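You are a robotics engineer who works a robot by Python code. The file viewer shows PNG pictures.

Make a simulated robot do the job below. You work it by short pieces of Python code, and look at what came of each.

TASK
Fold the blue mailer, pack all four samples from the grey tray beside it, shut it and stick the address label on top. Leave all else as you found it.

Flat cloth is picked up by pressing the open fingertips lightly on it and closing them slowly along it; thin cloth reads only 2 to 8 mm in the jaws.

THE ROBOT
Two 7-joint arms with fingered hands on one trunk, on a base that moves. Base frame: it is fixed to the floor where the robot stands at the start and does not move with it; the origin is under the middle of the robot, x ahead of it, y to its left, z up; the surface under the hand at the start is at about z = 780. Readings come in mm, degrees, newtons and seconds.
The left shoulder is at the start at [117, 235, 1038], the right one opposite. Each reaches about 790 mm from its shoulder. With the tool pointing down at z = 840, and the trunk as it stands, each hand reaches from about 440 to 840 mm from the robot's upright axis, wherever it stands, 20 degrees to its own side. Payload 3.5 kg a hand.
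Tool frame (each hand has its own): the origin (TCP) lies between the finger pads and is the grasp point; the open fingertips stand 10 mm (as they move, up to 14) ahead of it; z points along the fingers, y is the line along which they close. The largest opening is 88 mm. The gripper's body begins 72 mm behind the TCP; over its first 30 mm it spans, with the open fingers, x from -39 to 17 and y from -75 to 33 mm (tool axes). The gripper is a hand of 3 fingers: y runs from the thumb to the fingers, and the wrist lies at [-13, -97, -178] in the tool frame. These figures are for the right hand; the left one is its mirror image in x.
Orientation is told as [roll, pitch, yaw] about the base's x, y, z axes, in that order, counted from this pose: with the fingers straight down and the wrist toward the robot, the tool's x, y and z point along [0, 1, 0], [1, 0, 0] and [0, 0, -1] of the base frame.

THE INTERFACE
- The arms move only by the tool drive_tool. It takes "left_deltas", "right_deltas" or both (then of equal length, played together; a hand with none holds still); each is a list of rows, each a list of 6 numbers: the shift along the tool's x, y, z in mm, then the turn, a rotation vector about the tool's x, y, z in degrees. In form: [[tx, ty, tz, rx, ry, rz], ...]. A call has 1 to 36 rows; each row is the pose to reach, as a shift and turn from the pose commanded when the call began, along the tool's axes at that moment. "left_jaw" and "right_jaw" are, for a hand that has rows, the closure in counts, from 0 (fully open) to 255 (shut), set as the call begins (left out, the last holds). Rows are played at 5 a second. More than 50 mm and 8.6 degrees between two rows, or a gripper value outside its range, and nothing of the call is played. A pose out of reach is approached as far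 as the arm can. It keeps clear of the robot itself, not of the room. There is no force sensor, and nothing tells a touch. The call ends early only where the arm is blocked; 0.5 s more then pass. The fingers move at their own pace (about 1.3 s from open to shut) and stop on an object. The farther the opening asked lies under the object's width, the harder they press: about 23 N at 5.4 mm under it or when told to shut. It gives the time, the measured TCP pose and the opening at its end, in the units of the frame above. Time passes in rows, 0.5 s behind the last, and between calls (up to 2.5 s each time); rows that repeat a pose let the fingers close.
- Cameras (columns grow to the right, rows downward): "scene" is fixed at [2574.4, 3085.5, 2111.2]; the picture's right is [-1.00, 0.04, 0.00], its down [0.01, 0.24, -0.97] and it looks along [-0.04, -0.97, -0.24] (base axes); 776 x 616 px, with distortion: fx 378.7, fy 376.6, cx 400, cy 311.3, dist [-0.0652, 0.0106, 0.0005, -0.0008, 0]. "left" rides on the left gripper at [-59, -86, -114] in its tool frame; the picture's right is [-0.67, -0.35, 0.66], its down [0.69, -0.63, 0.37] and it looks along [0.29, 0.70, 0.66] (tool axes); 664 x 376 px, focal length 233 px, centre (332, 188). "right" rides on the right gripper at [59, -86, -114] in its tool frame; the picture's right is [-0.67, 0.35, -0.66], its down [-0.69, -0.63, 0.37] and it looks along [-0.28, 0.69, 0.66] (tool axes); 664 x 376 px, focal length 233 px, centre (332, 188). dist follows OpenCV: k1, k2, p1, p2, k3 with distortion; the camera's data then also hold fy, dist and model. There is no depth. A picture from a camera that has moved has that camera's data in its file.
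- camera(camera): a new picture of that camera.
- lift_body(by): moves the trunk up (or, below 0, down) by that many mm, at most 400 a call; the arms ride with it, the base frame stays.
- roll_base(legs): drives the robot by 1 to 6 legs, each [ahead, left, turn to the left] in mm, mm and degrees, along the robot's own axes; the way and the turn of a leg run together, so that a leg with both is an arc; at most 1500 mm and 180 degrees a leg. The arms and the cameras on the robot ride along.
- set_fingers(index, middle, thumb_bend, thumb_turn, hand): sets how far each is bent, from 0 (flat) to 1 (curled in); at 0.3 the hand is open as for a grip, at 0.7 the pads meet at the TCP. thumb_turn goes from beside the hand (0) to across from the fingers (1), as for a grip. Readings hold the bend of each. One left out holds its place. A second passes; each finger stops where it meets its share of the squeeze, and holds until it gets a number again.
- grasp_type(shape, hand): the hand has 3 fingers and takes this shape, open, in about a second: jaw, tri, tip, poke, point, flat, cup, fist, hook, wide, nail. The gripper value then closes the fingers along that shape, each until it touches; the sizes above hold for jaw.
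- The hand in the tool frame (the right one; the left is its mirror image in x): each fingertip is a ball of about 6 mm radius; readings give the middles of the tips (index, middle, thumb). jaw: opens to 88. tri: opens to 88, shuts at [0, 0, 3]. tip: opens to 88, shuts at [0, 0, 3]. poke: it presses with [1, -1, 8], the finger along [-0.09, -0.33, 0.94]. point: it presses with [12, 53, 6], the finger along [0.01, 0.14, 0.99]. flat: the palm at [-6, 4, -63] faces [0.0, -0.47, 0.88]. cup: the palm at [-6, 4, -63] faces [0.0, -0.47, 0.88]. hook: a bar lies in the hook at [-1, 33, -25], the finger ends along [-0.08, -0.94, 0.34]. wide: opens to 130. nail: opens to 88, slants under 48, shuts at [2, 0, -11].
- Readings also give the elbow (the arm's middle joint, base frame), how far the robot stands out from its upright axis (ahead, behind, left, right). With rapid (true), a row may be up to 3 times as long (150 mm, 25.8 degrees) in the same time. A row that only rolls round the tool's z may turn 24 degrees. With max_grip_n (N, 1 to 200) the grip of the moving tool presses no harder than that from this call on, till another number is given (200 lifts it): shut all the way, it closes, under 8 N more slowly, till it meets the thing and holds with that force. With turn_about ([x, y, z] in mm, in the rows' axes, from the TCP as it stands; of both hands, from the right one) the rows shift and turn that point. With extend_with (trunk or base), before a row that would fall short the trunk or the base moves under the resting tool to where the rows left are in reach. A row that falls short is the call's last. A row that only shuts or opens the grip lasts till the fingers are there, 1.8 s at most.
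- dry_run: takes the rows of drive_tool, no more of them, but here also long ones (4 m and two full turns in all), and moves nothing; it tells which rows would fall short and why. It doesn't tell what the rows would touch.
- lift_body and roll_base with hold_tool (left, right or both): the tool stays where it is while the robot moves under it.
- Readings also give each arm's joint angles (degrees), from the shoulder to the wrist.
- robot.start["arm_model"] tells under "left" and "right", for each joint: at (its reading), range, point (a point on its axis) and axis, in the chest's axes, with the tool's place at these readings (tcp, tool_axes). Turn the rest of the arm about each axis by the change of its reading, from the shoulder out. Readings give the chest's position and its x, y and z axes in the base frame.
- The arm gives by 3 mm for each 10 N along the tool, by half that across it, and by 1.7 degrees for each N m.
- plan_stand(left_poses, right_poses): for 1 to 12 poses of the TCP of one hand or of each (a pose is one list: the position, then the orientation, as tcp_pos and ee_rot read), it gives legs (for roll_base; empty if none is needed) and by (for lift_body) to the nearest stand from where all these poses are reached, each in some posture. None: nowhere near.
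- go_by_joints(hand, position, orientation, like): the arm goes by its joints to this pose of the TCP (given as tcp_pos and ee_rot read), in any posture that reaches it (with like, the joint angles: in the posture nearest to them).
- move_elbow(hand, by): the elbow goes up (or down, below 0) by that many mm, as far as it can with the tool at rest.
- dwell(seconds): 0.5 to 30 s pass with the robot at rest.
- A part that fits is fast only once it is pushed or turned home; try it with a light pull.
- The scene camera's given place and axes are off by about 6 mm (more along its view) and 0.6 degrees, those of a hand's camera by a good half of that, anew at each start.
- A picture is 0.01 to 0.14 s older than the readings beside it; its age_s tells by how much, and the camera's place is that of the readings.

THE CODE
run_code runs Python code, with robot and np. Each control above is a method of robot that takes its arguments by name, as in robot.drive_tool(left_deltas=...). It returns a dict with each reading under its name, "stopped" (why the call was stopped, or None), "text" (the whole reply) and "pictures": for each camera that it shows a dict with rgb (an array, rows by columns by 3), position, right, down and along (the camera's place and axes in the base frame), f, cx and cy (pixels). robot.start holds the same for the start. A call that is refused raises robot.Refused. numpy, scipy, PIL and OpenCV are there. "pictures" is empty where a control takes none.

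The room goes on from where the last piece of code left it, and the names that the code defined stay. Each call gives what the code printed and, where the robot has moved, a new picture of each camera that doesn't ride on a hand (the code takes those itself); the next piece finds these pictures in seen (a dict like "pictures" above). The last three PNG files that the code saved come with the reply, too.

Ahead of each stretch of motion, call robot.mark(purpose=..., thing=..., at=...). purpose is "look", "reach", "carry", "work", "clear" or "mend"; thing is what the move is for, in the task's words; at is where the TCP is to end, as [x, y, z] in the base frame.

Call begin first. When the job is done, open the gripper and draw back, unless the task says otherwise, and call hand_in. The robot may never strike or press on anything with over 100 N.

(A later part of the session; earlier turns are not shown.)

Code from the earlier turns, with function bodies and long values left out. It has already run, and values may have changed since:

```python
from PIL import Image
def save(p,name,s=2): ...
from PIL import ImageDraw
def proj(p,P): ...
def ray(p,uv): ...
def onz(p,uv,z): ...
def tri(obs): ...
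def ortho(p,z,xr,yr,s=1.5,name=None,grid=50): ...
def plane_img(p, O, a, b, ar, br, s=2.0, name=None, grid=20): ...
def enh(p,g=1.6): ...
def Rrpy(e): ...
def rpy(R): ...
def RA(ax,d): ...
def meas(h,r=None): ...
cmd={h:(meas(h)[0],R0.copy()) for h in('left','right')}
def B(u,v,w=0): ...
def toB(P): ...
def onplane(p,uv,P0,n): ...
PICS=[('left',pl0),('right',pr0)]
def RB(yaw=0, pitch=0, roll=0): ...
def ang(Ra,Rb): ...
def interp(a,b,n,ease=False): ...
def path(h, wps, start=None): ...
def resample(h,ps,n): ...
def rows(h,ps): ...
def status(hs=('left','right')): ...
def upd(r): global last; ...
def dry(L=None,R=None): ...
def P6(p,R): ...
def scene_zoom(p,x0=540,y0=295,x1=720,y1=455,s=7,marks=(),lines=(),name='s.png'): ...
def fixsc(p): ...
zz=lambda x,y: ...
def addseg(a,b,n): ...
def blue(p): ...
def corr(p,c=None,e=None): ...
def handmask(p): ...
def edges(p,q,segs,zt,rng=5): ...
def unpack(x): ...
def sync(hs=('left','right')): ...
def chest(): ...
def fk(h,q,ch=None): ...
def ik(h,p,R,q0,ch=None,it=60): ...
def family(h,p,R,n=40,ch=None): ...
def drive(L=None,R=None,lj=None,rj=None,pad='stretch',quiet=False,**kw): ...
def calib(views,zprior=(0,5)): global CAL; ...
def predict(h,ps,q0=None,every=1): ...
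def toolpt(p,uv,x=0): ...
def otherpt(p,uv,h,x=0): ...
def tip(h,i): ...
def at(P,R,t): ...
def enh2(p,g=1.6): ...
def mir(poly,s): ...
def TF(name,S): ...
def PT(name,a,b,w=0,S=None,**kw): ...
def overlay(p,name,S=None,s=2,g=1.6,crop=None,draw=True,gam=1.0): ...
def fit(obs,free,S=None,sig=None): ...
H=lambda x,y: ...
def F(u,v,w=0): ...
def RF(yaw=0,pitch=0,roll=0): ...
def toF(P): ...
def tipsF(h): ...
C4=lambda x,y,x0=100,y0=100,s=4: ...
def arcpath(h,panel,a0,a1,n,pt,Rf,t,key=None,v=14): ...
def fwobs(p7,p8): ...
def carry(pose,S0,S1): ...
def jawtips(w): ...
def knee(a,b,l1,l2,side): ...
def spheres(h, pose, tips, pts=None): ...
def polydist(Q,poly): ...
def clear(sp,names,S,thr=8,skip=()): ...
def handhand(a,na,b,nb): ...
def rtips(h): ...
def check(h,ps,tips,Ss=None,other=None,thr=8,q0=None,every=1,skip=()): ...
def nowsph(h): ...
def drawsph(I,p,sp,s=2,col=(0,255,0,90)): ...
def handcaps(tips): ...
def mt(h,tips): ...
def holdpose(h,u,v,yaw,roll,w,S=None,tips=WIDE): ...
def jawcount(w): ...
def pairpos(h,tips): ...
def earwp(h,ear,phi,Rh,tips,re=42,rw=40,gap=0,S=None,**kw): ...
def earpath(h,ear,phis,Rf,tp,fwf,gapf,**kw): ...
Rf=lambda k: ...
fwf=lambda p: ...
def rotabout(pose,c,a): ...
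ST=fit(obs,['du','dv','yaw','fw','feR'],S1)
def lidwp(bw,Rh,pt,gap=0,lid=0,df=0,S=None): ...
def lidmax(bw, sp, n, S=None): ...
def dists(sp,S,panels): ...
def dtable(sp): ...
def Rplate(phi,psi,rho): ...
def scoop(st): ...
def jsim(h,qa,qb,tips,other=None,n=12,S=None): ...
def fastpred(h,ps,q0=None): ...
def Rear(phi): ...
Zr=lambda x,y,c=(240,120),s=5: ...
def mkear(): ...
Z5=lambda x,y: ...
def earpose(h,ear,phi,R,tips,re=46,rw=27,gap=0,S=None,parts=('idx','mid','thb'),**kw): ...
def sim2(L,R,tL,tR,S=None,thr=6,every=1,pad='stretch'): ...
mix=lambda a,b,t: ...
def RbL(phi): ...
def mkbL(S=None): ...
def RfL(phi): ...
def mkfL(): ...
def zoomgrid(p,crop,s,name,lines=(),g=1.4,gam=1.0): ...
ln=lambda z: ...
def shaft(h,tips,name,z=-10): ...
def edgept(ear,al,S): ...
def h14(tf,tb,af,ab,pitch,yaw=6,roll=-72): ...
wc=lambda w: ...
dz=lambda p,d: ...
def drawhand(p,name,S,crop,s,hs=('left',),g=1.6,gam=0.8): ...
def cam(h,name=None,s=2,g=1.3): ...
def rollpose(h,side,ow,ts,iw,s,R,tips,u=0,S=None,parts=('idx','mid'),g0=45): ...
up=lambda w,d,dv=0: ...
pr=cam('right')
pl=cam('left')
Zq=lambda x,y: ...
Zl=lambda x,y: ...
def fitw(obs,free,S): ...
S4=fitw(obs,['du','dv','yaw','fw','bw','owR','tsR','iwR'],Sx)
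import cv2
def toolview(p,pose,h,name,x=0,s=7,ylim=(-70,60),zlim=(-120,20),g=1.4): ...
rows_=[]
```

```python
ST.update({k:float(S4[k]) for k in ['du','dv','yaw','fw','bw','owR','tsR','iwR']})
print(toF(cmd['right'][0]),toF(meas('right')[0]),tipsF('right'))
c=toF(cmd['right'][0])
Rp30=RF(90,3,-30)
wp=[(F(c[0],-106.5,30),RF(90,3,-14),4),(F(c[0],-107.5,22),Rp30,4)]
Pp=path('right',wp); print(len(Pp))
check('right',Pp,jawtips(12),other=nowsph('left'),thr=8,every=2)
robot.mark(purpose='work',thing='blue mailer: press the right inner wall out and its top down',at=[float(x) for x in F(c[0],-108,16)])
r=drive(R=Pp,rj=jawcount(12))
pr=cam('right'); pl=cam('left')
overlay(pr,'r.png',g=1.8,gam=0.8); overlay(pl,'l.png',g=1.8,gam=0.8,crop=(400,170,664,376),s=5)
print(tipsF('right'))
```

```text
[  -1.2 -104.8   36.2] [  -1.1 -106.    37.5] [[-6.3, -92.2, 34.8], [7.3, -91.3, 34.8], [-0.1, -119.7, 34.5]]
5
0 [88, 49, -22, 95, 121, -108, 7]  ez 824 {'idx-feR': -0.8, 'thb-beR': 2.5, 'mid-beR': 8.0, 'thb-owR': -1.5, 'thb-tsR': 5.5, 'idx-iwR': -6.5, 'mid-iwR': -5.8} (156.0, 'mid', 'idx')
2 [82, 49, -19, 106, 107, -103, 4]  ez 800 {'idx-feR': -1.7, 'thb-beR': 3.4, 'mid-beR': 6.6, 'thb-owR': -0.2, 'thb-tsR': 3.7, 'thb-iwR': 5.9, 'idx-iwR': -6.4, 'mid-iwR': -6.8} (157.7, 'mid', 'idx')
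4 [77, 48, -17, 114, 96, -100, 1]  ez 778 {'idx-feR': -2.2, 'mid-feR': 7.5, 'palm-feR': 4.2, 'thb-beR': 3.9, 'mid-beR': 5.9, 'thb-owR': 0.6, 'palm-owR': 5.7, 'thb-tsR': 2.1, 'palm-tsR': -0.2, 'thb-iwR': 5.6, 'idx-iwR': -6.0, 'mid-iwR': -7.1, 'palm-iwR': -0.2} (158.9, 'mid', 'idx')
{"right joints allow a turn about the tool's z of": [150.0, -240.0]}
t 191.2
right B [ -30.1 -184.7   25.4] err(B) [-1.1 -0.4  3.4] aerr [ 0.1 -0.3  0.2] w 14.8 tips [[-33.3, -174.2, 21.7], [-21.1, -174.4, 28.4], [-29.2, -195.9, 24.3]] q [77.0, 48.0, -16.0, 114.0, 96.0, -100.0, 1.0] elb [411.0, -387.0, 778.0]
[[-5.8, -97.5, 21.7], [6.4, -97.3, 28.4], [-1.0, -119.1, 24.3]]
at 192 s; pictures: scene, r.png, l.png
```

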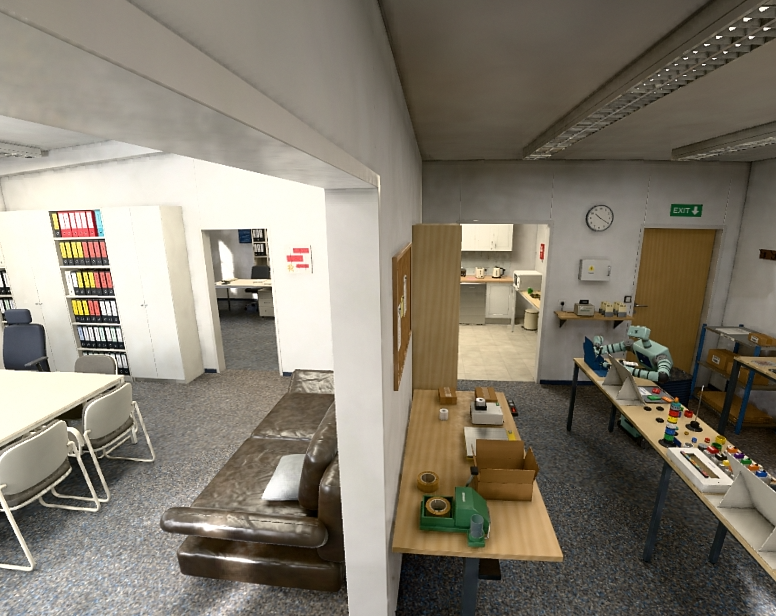

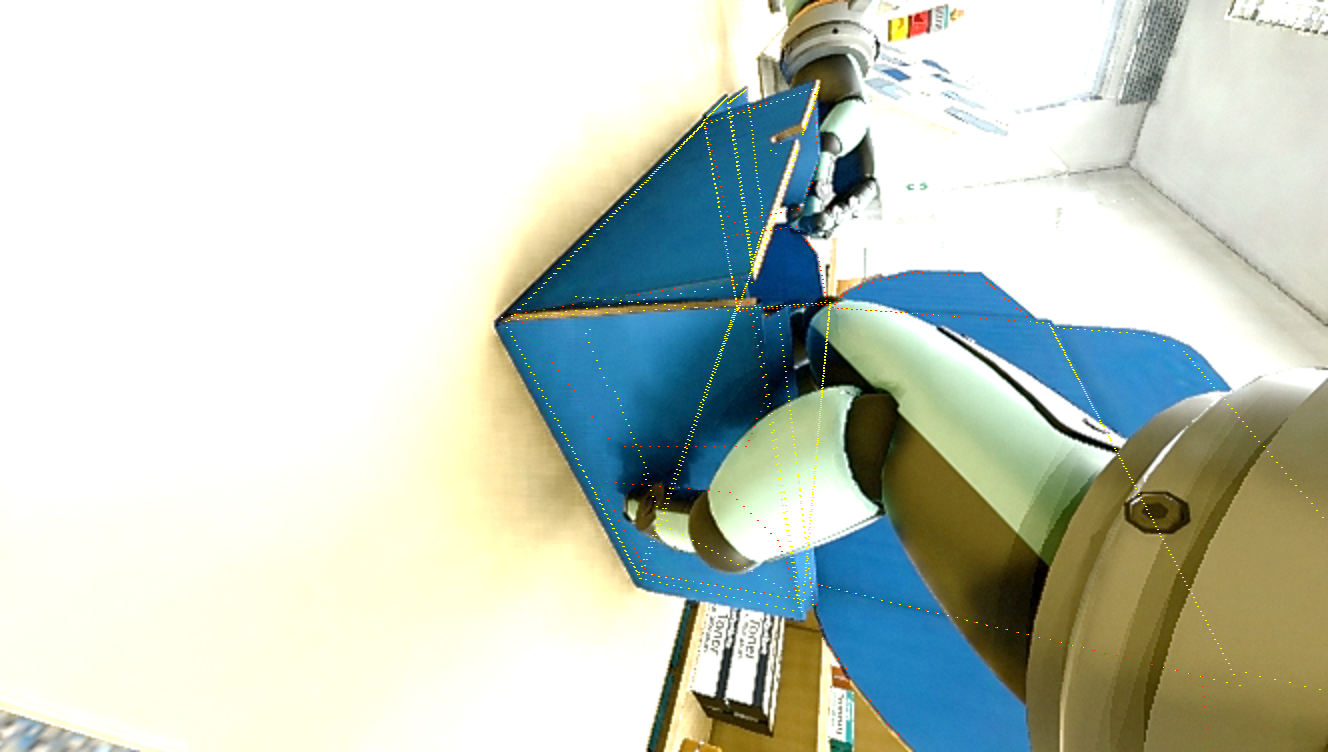

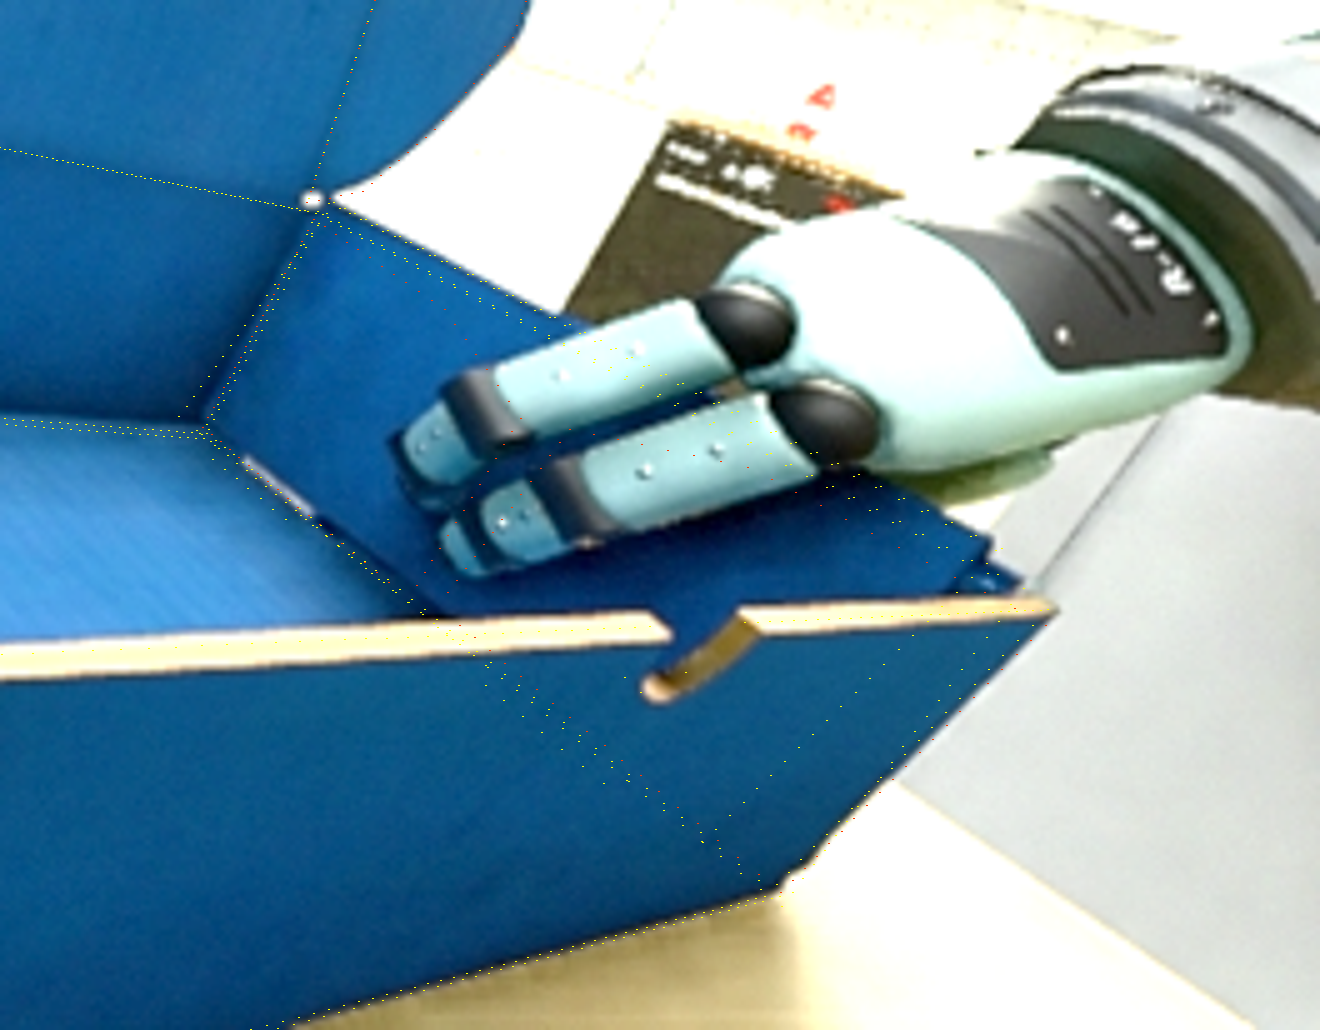

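```python
c=toF(cmd['right'][0])
Pp=path('right',[(F(c[0],-108,20),None,1),(F(c[0],-108,12),None,2.7)])
r=drive(R=Pp,rj=255)
pr=cam('right'); pl=cam('left')
overlay(pr,'r.png',g=1.5,gam=0.8,crop=(230,90,450,330),s=4); overlay(pl,'l.png',g=1.8,gam=0.8,crop=(400,170,664,376),s=5)
print(tipsF('right'))
```

```text
{"right joints allow a turn about the tool's z of": [150.0, -240.0]}
t 194.9
right B [ -30.4 -186.9   20.3] err(B) [-1.4 -2.1  8.3] aerr [ 0.2 -0.6 -0.1] w 12.5 tips [[-35.0, -180.3, 16.5], [-21.0, -178.6, 24.5], [-27.0, -195.4, 21.7]] q [76.0, 47.0, -15.0, 115.0, 95.0, -101.0, 1.0] elb [409.0, -384.0, 774.0]
[[-7.4, -103.6, 16.5], [6.6, -101.5, 24.5], [1.2, -118.5, 21.7]]
at 195 s; pictures: scene, r.png, l.png
```

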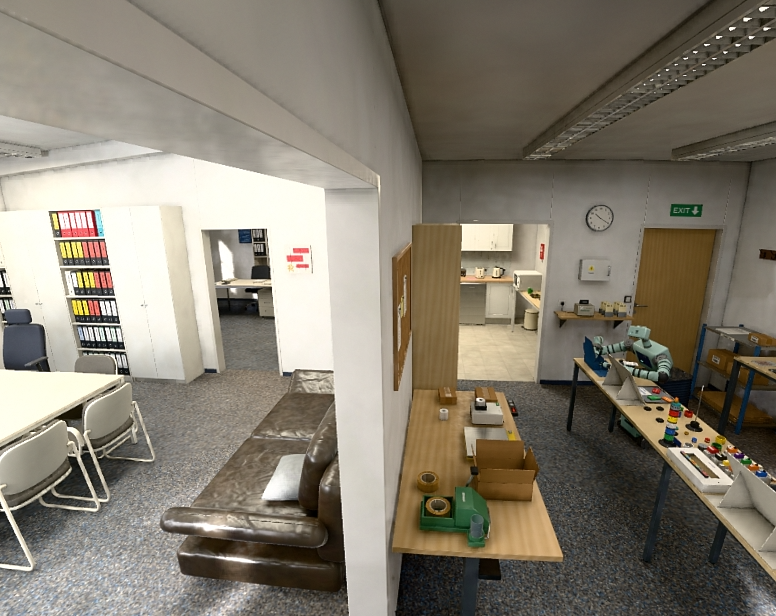

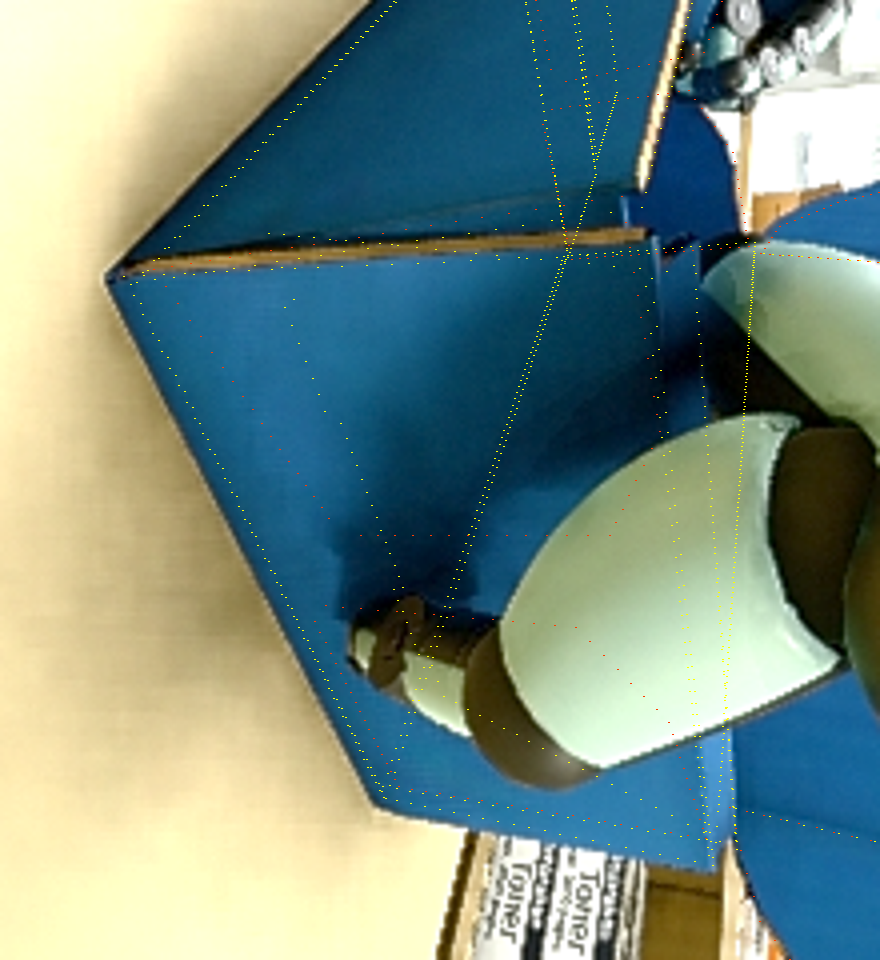

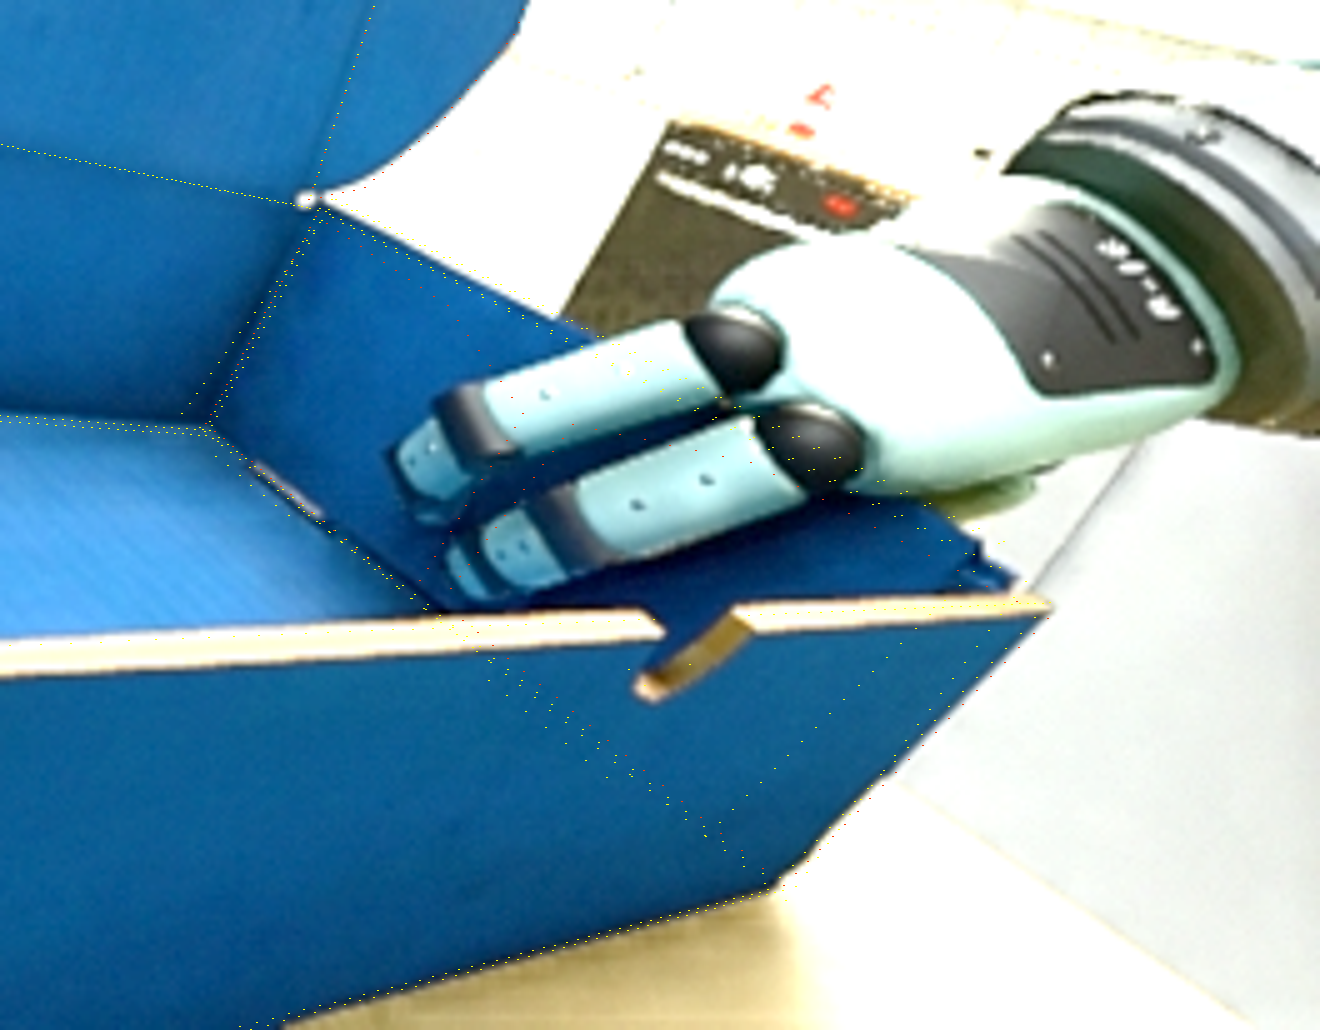

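```python
Pp=path('right',[(F(c[0],-107.5,3.5),None,2.2)])
r=drive(R=Pp)
pr=cam('right'); pl=cam('left')
overlay(pr,'r.png',g=1.5,gam=0.8,crop=(230,90,450,330),s=4); overlay(pl,'l.png',g=1.8,gam=0.8,crop=(400,170,664,376),s=5)
print(tipsF('right'))
```

```text
{"right joints allow a turn about the tool's z of": [150.0, -240.0]}
t 196.2
right B [ -32.  -187.1   15.5] err(B) [-3.  -2.8 12. ] aerr [ 0.4 -0.1 -0.3] w 12.0 tips [[-36.7, -180.4, 11.8], [-22.6, -178.7, 19.7], [-28.1, -195.0, 17.6]] q [75.0, 47.0, -15.0, 115.0, 95.0, -100.0, 1.0] elb [406.0, -385.0, 771.0]
[[-9.0, -103.8, 11.8], [5.1, -101.7, 19.7], [0.1, -118.2, 17.6]]
at 196 s; pictures: scene, r.png, l.png
```

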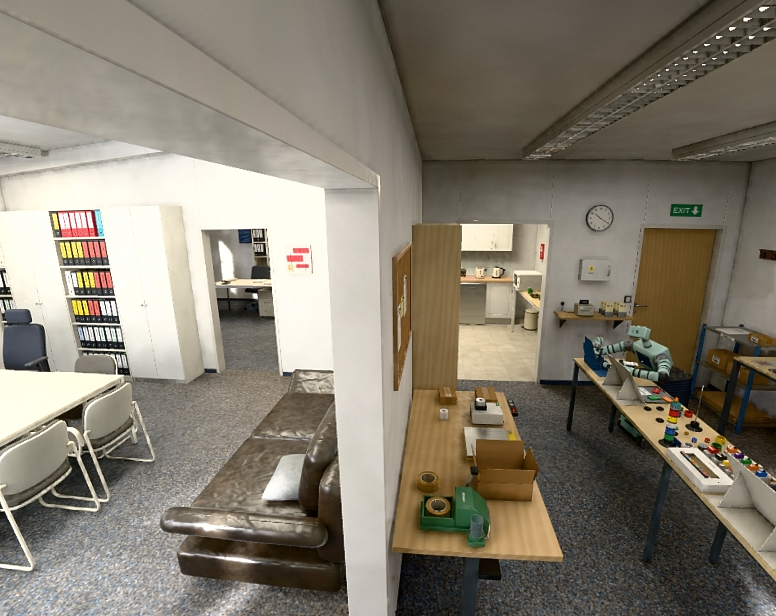

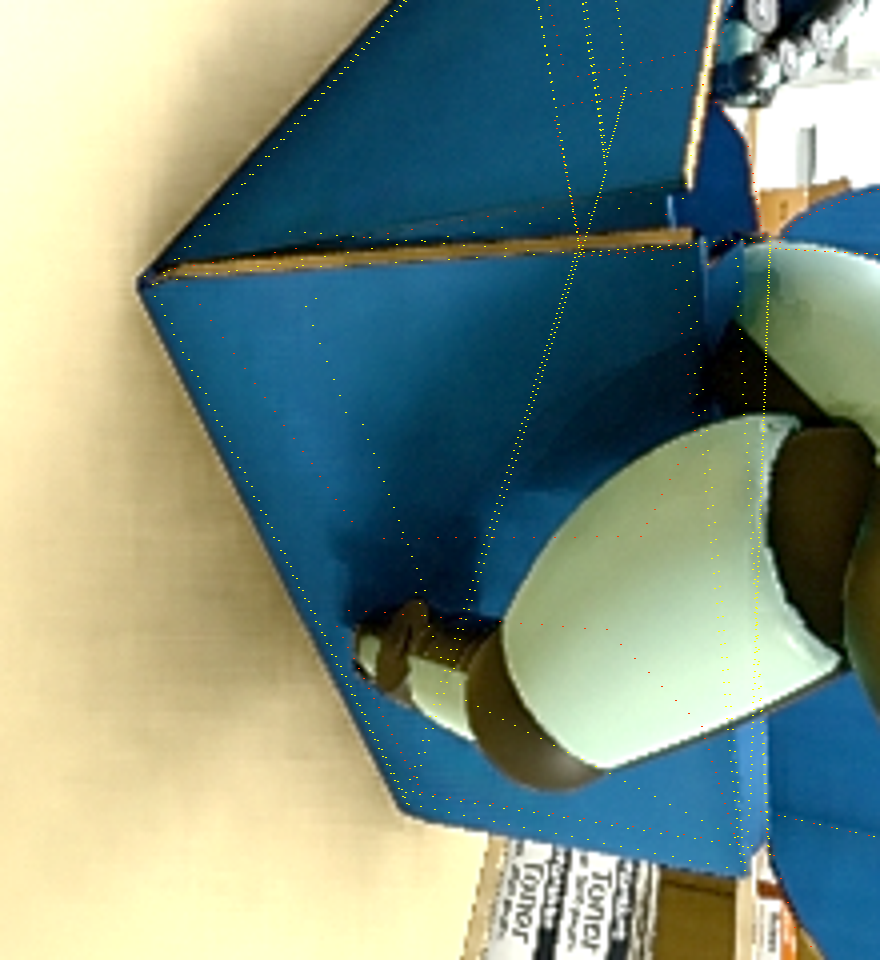

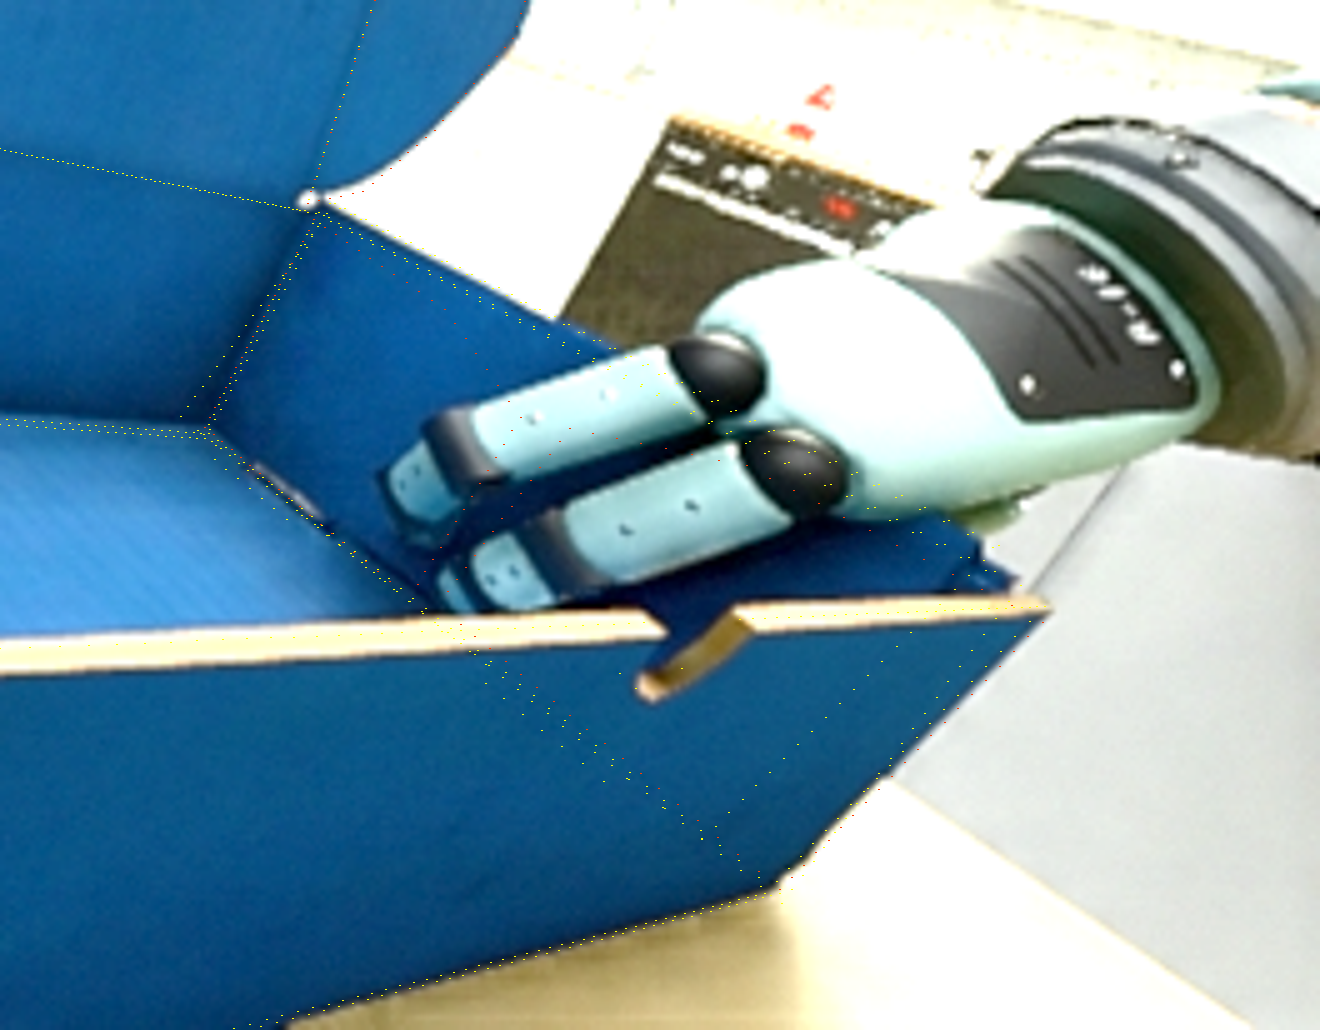

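```python
Pp=path('right',[(F(c[0]+1,-107,-3.5),None,1.8)])
r=drive(R=Pp); print(r['text'][:300])
pr=cam('right'); pl=cam('left')
overlay(pr,'r.png',g=1.5,gam=0.8,crop=(230,90,450,330),s=4); overlay(pl,'l.png',g=1.8,gam=0.8,crop=(400,170,664,376),s=5,draw=False)
print(tipsF('right'))
```

```text
{"right joints allow a turn about the tool's z of": [150.0, -240.0]}
t 197.4
right B [ -31.1 -185.4   13.5] err(B) [-3.1 -1.6 17. ] aerr [ 0.2  0.6 -0.5] w 11.9 tips [[-35.1, -179.0, 10.0], [-21.5, -178.2, 18.1], [-27.2, -194.6, 16.1]] q [76.0, 47.0, -16.0, 114.0, 95.0, -100.0, 1.0] elb [404.0, -386.0, 769.0]
clock: 197.4
left_tcp_pos: [665.5, 90.8, 837.7]
left_ee_rot: [-71.6, -16.7, -2.6]
left_grip_width: 0.1
left_shape: wide
left_bend: [0.71, 0.75, 0.73, 1.0]
left_fingertips: [[-6.3, 1.5, 3.1], [8.4, -6.0, -1.3], [0.1, 3.7, -1.4]]
left_joint angles: [82.4, 75.7, -54.0, 107.2, 121.5, -3.0, 30.0]
left_el
[[-7.4, -102.3, 10.0], [6.1, -101.2, 18.1], [0.9, -117.8, 16.1]]
at 197 s; pictures: scene, r.png, l.png
```

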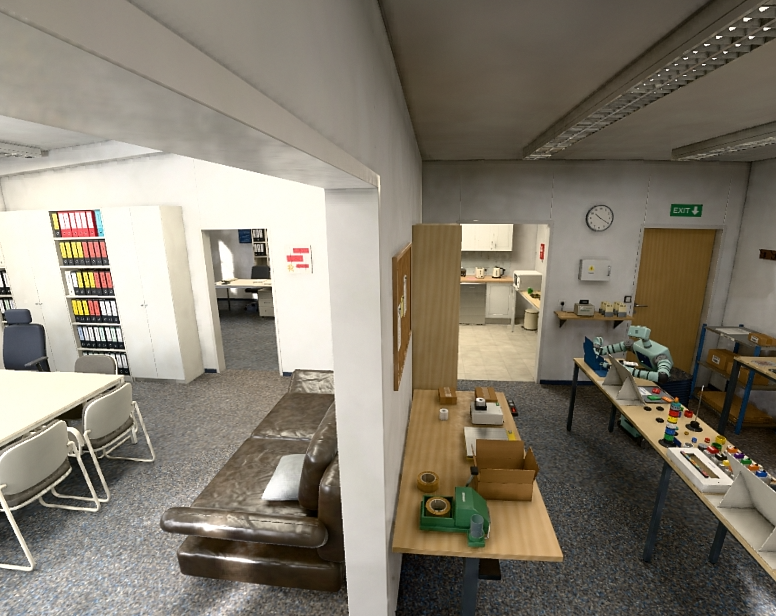

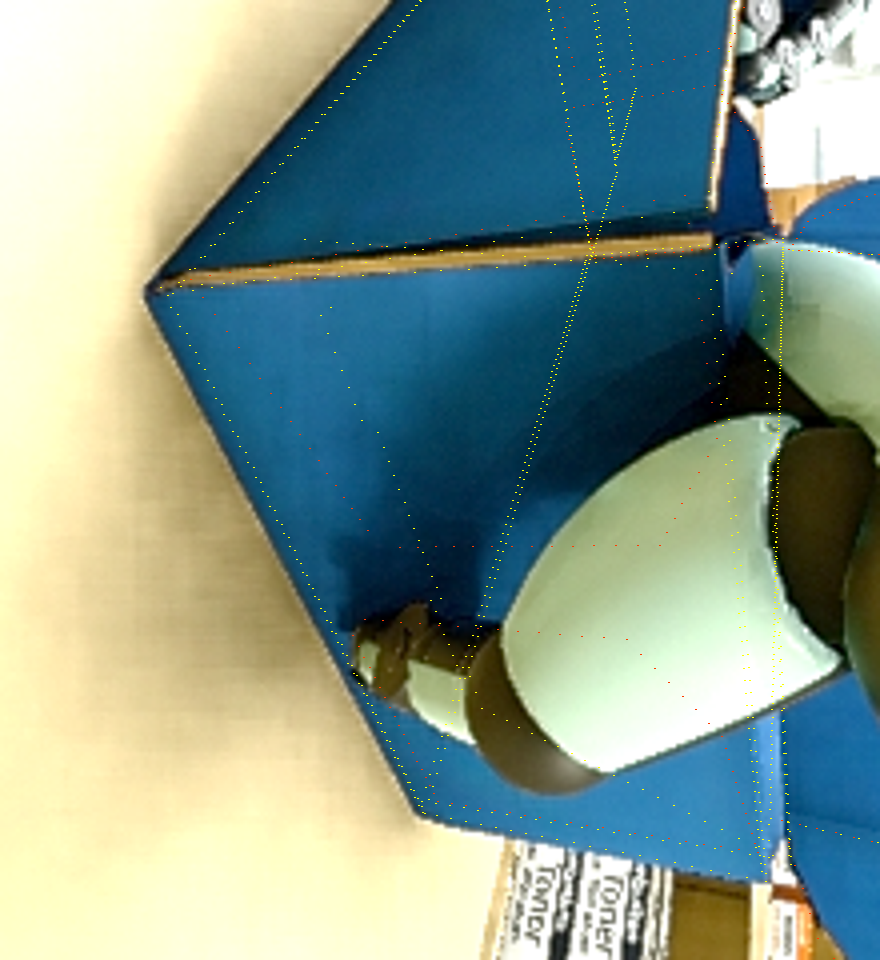

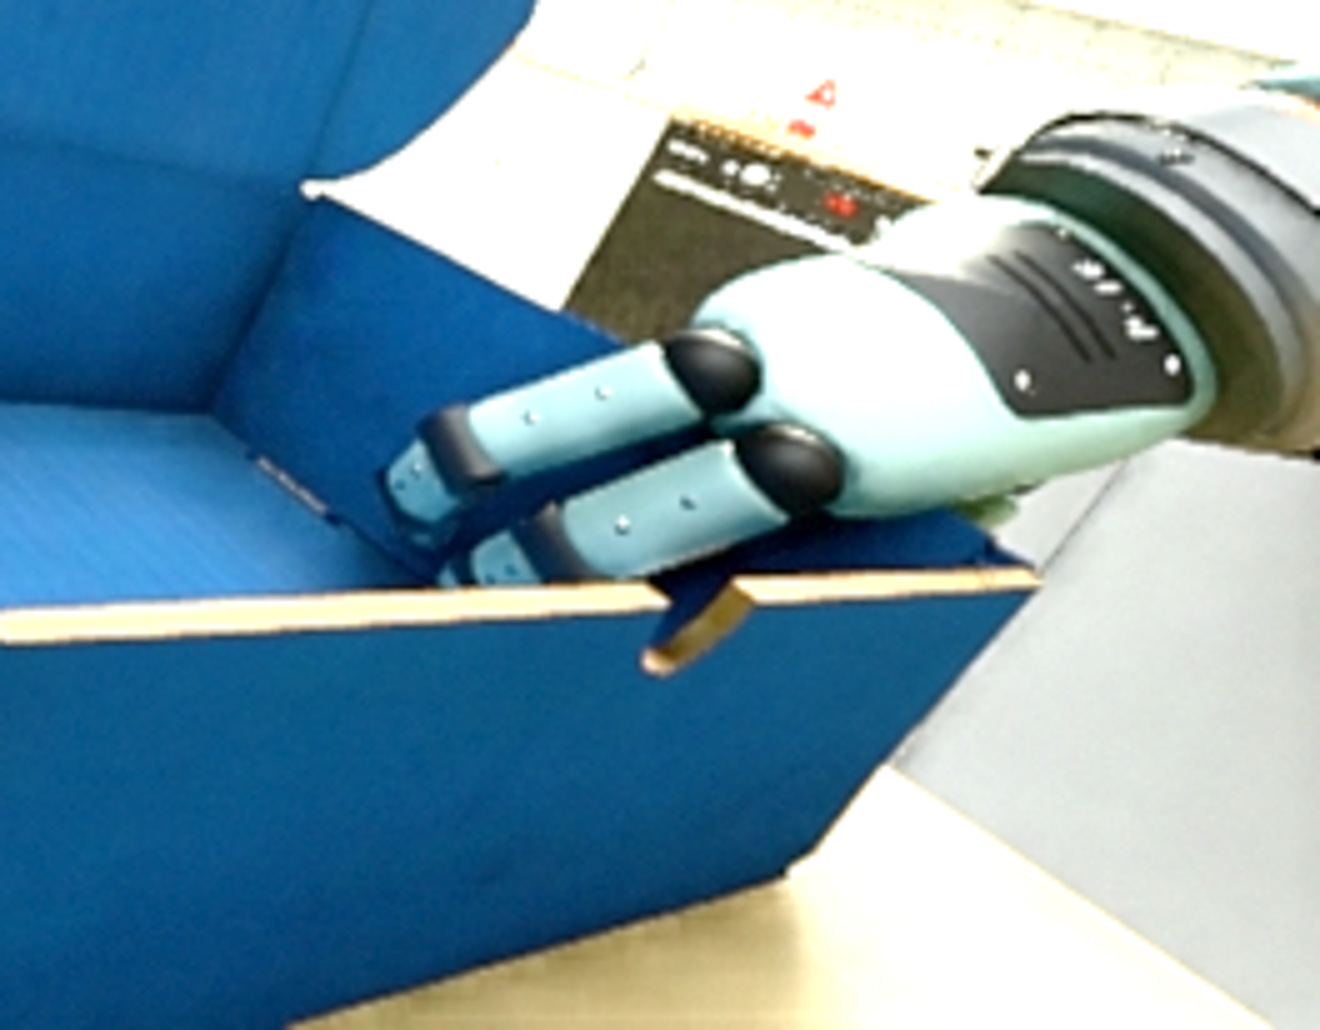

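```python
print(r['text'][300:])
pr=cam('right'); pl=cam('left')
overlay(pl,'a.png',g=2.6,gam=0.8,crop=(435,240,495,290),s=16,draw=False)
overlay(pr,'b.png',g=1.5,gam=0.8,crop=(385,120,445,190),s=14,draw=False)
overlay(pr,'c.png',g=1.3,gam=0.9,crop=(395,270,455,330),s=14,draw=False)
```

```text
bow: [363.0, 469.3, 865.3]
right_tcp_pos: [627.4, -112.3, 795.5]
right_ee_rot: [-29.4, -3.1, 79.8]
right_grip_width: 11.9
right_shape: jaw
right_bend: [0.71, 0.7, 0.63, 1.0]
right_fingertips: [[5.6, 6.1, 1.3], [-10.2, 7.8, 0.9], [-5.2, -8.9, -0.6]]
right_joint angles: [75.5, 47.2, -15.6, 114.4, 95.1, -100.4, 0.8]
right_elbow: [403.7, -386.0, 769.4]
right joints allow a turn about the tool's z of: [150.0, -240.0]
trunk travel left (down, up): [-17.0, 438.0]
robot x, y, heading: [-1.4, -2.1, 0.1]
stands out: [700.0, 252.0, 538.0, 459.0]
chest position: [113.9, 0.1, 906.1]
chest axes: [[0.8781, -0.0001, -0.4784], [0.0, 1.0, -0.0001], [0.4784, 0.0001, 0.8781]]
at 197 s; pictures: a.png, b.png, c.png
```

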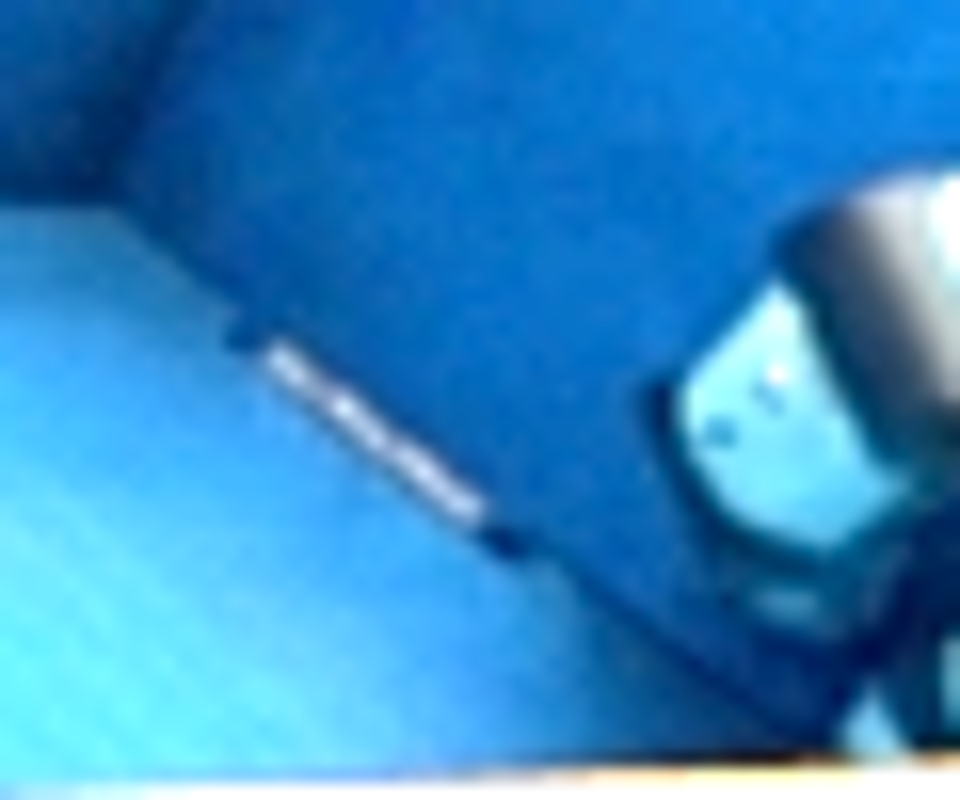

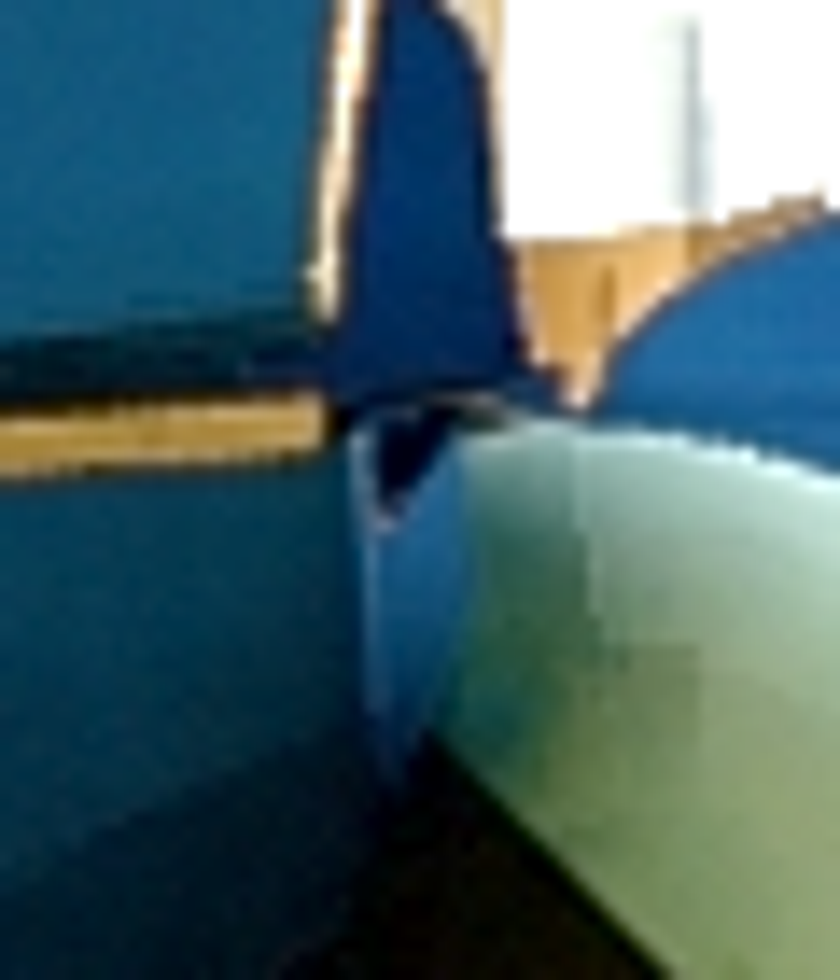

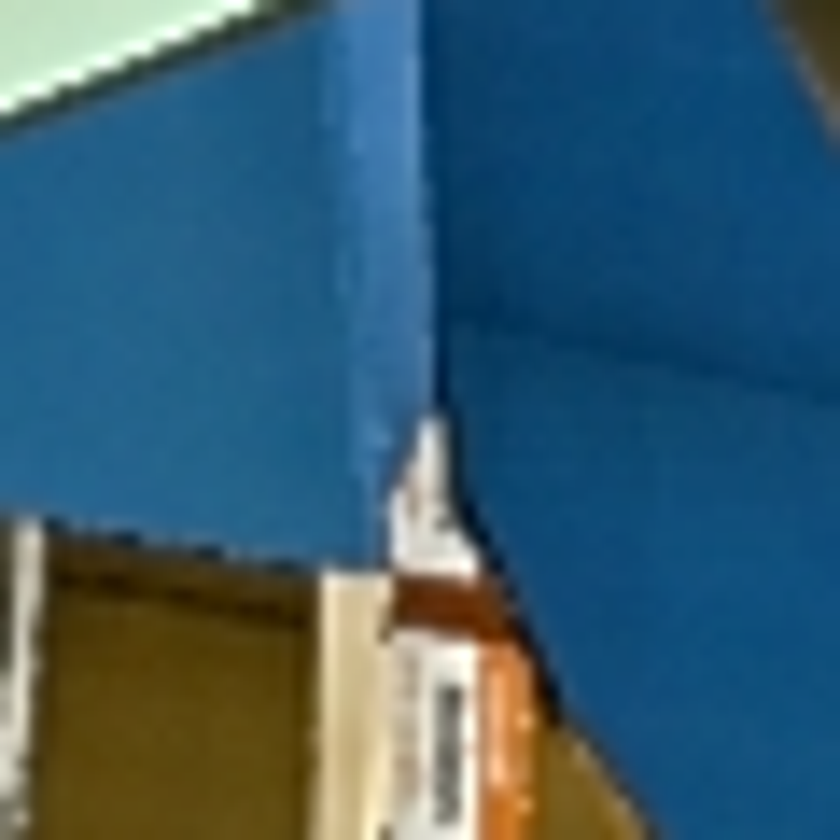

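```python
Pp=path('right',[(F(c[0]+1,-107,-4.5),None,0.5)])
r=drive(R=Pp,rj=jawcount(16)); print([l for l in r['text'].split('\n') if not l.startswith(('left','right','chest','stands','robot','trunk'))])
pr=cam('right'); pl=cam('left')
overlay(pl,'a.png',g=2.6,gam=0.8,crop=(435,240,495,290),s=16,draw=False)
overlay(pl,'l.png',g=1.8,gam=0.8,crop=(400,170,664,376),s=5,draw=False)
overlay(pr,'c.png',g=1.3,gam=0.9,crop=(395,270,455,330),s=14,draw=False)
print(tipsF('right'))
```

```text
{"right joints allow a turn about the tool's z of": [150.0, -240.0]}
t 198.3
right B [ -31.8 -181.3   10.2] err(B) [-3.8  2.6 14.7] aerr [ 0.   1.4 -0.2] w 18.1 tips [[-36.6, -175.3, 7.8], [-22.2, -173.0, 14.0], [-25.5, -195.5, 11.5]] q [76.0, 47.0, -16.0, 114.0, 96.0, -101.0, 1.0] elb [411.0, -382.0, 769.0]
['clock: 198.3']
[[-9.0, -98.7, 7.8], [5.2, -96.0, 14.0], [2.6, -118.6, 11.5]]
at 198 s; pictures: scene, a.png, l.png, c.png
```

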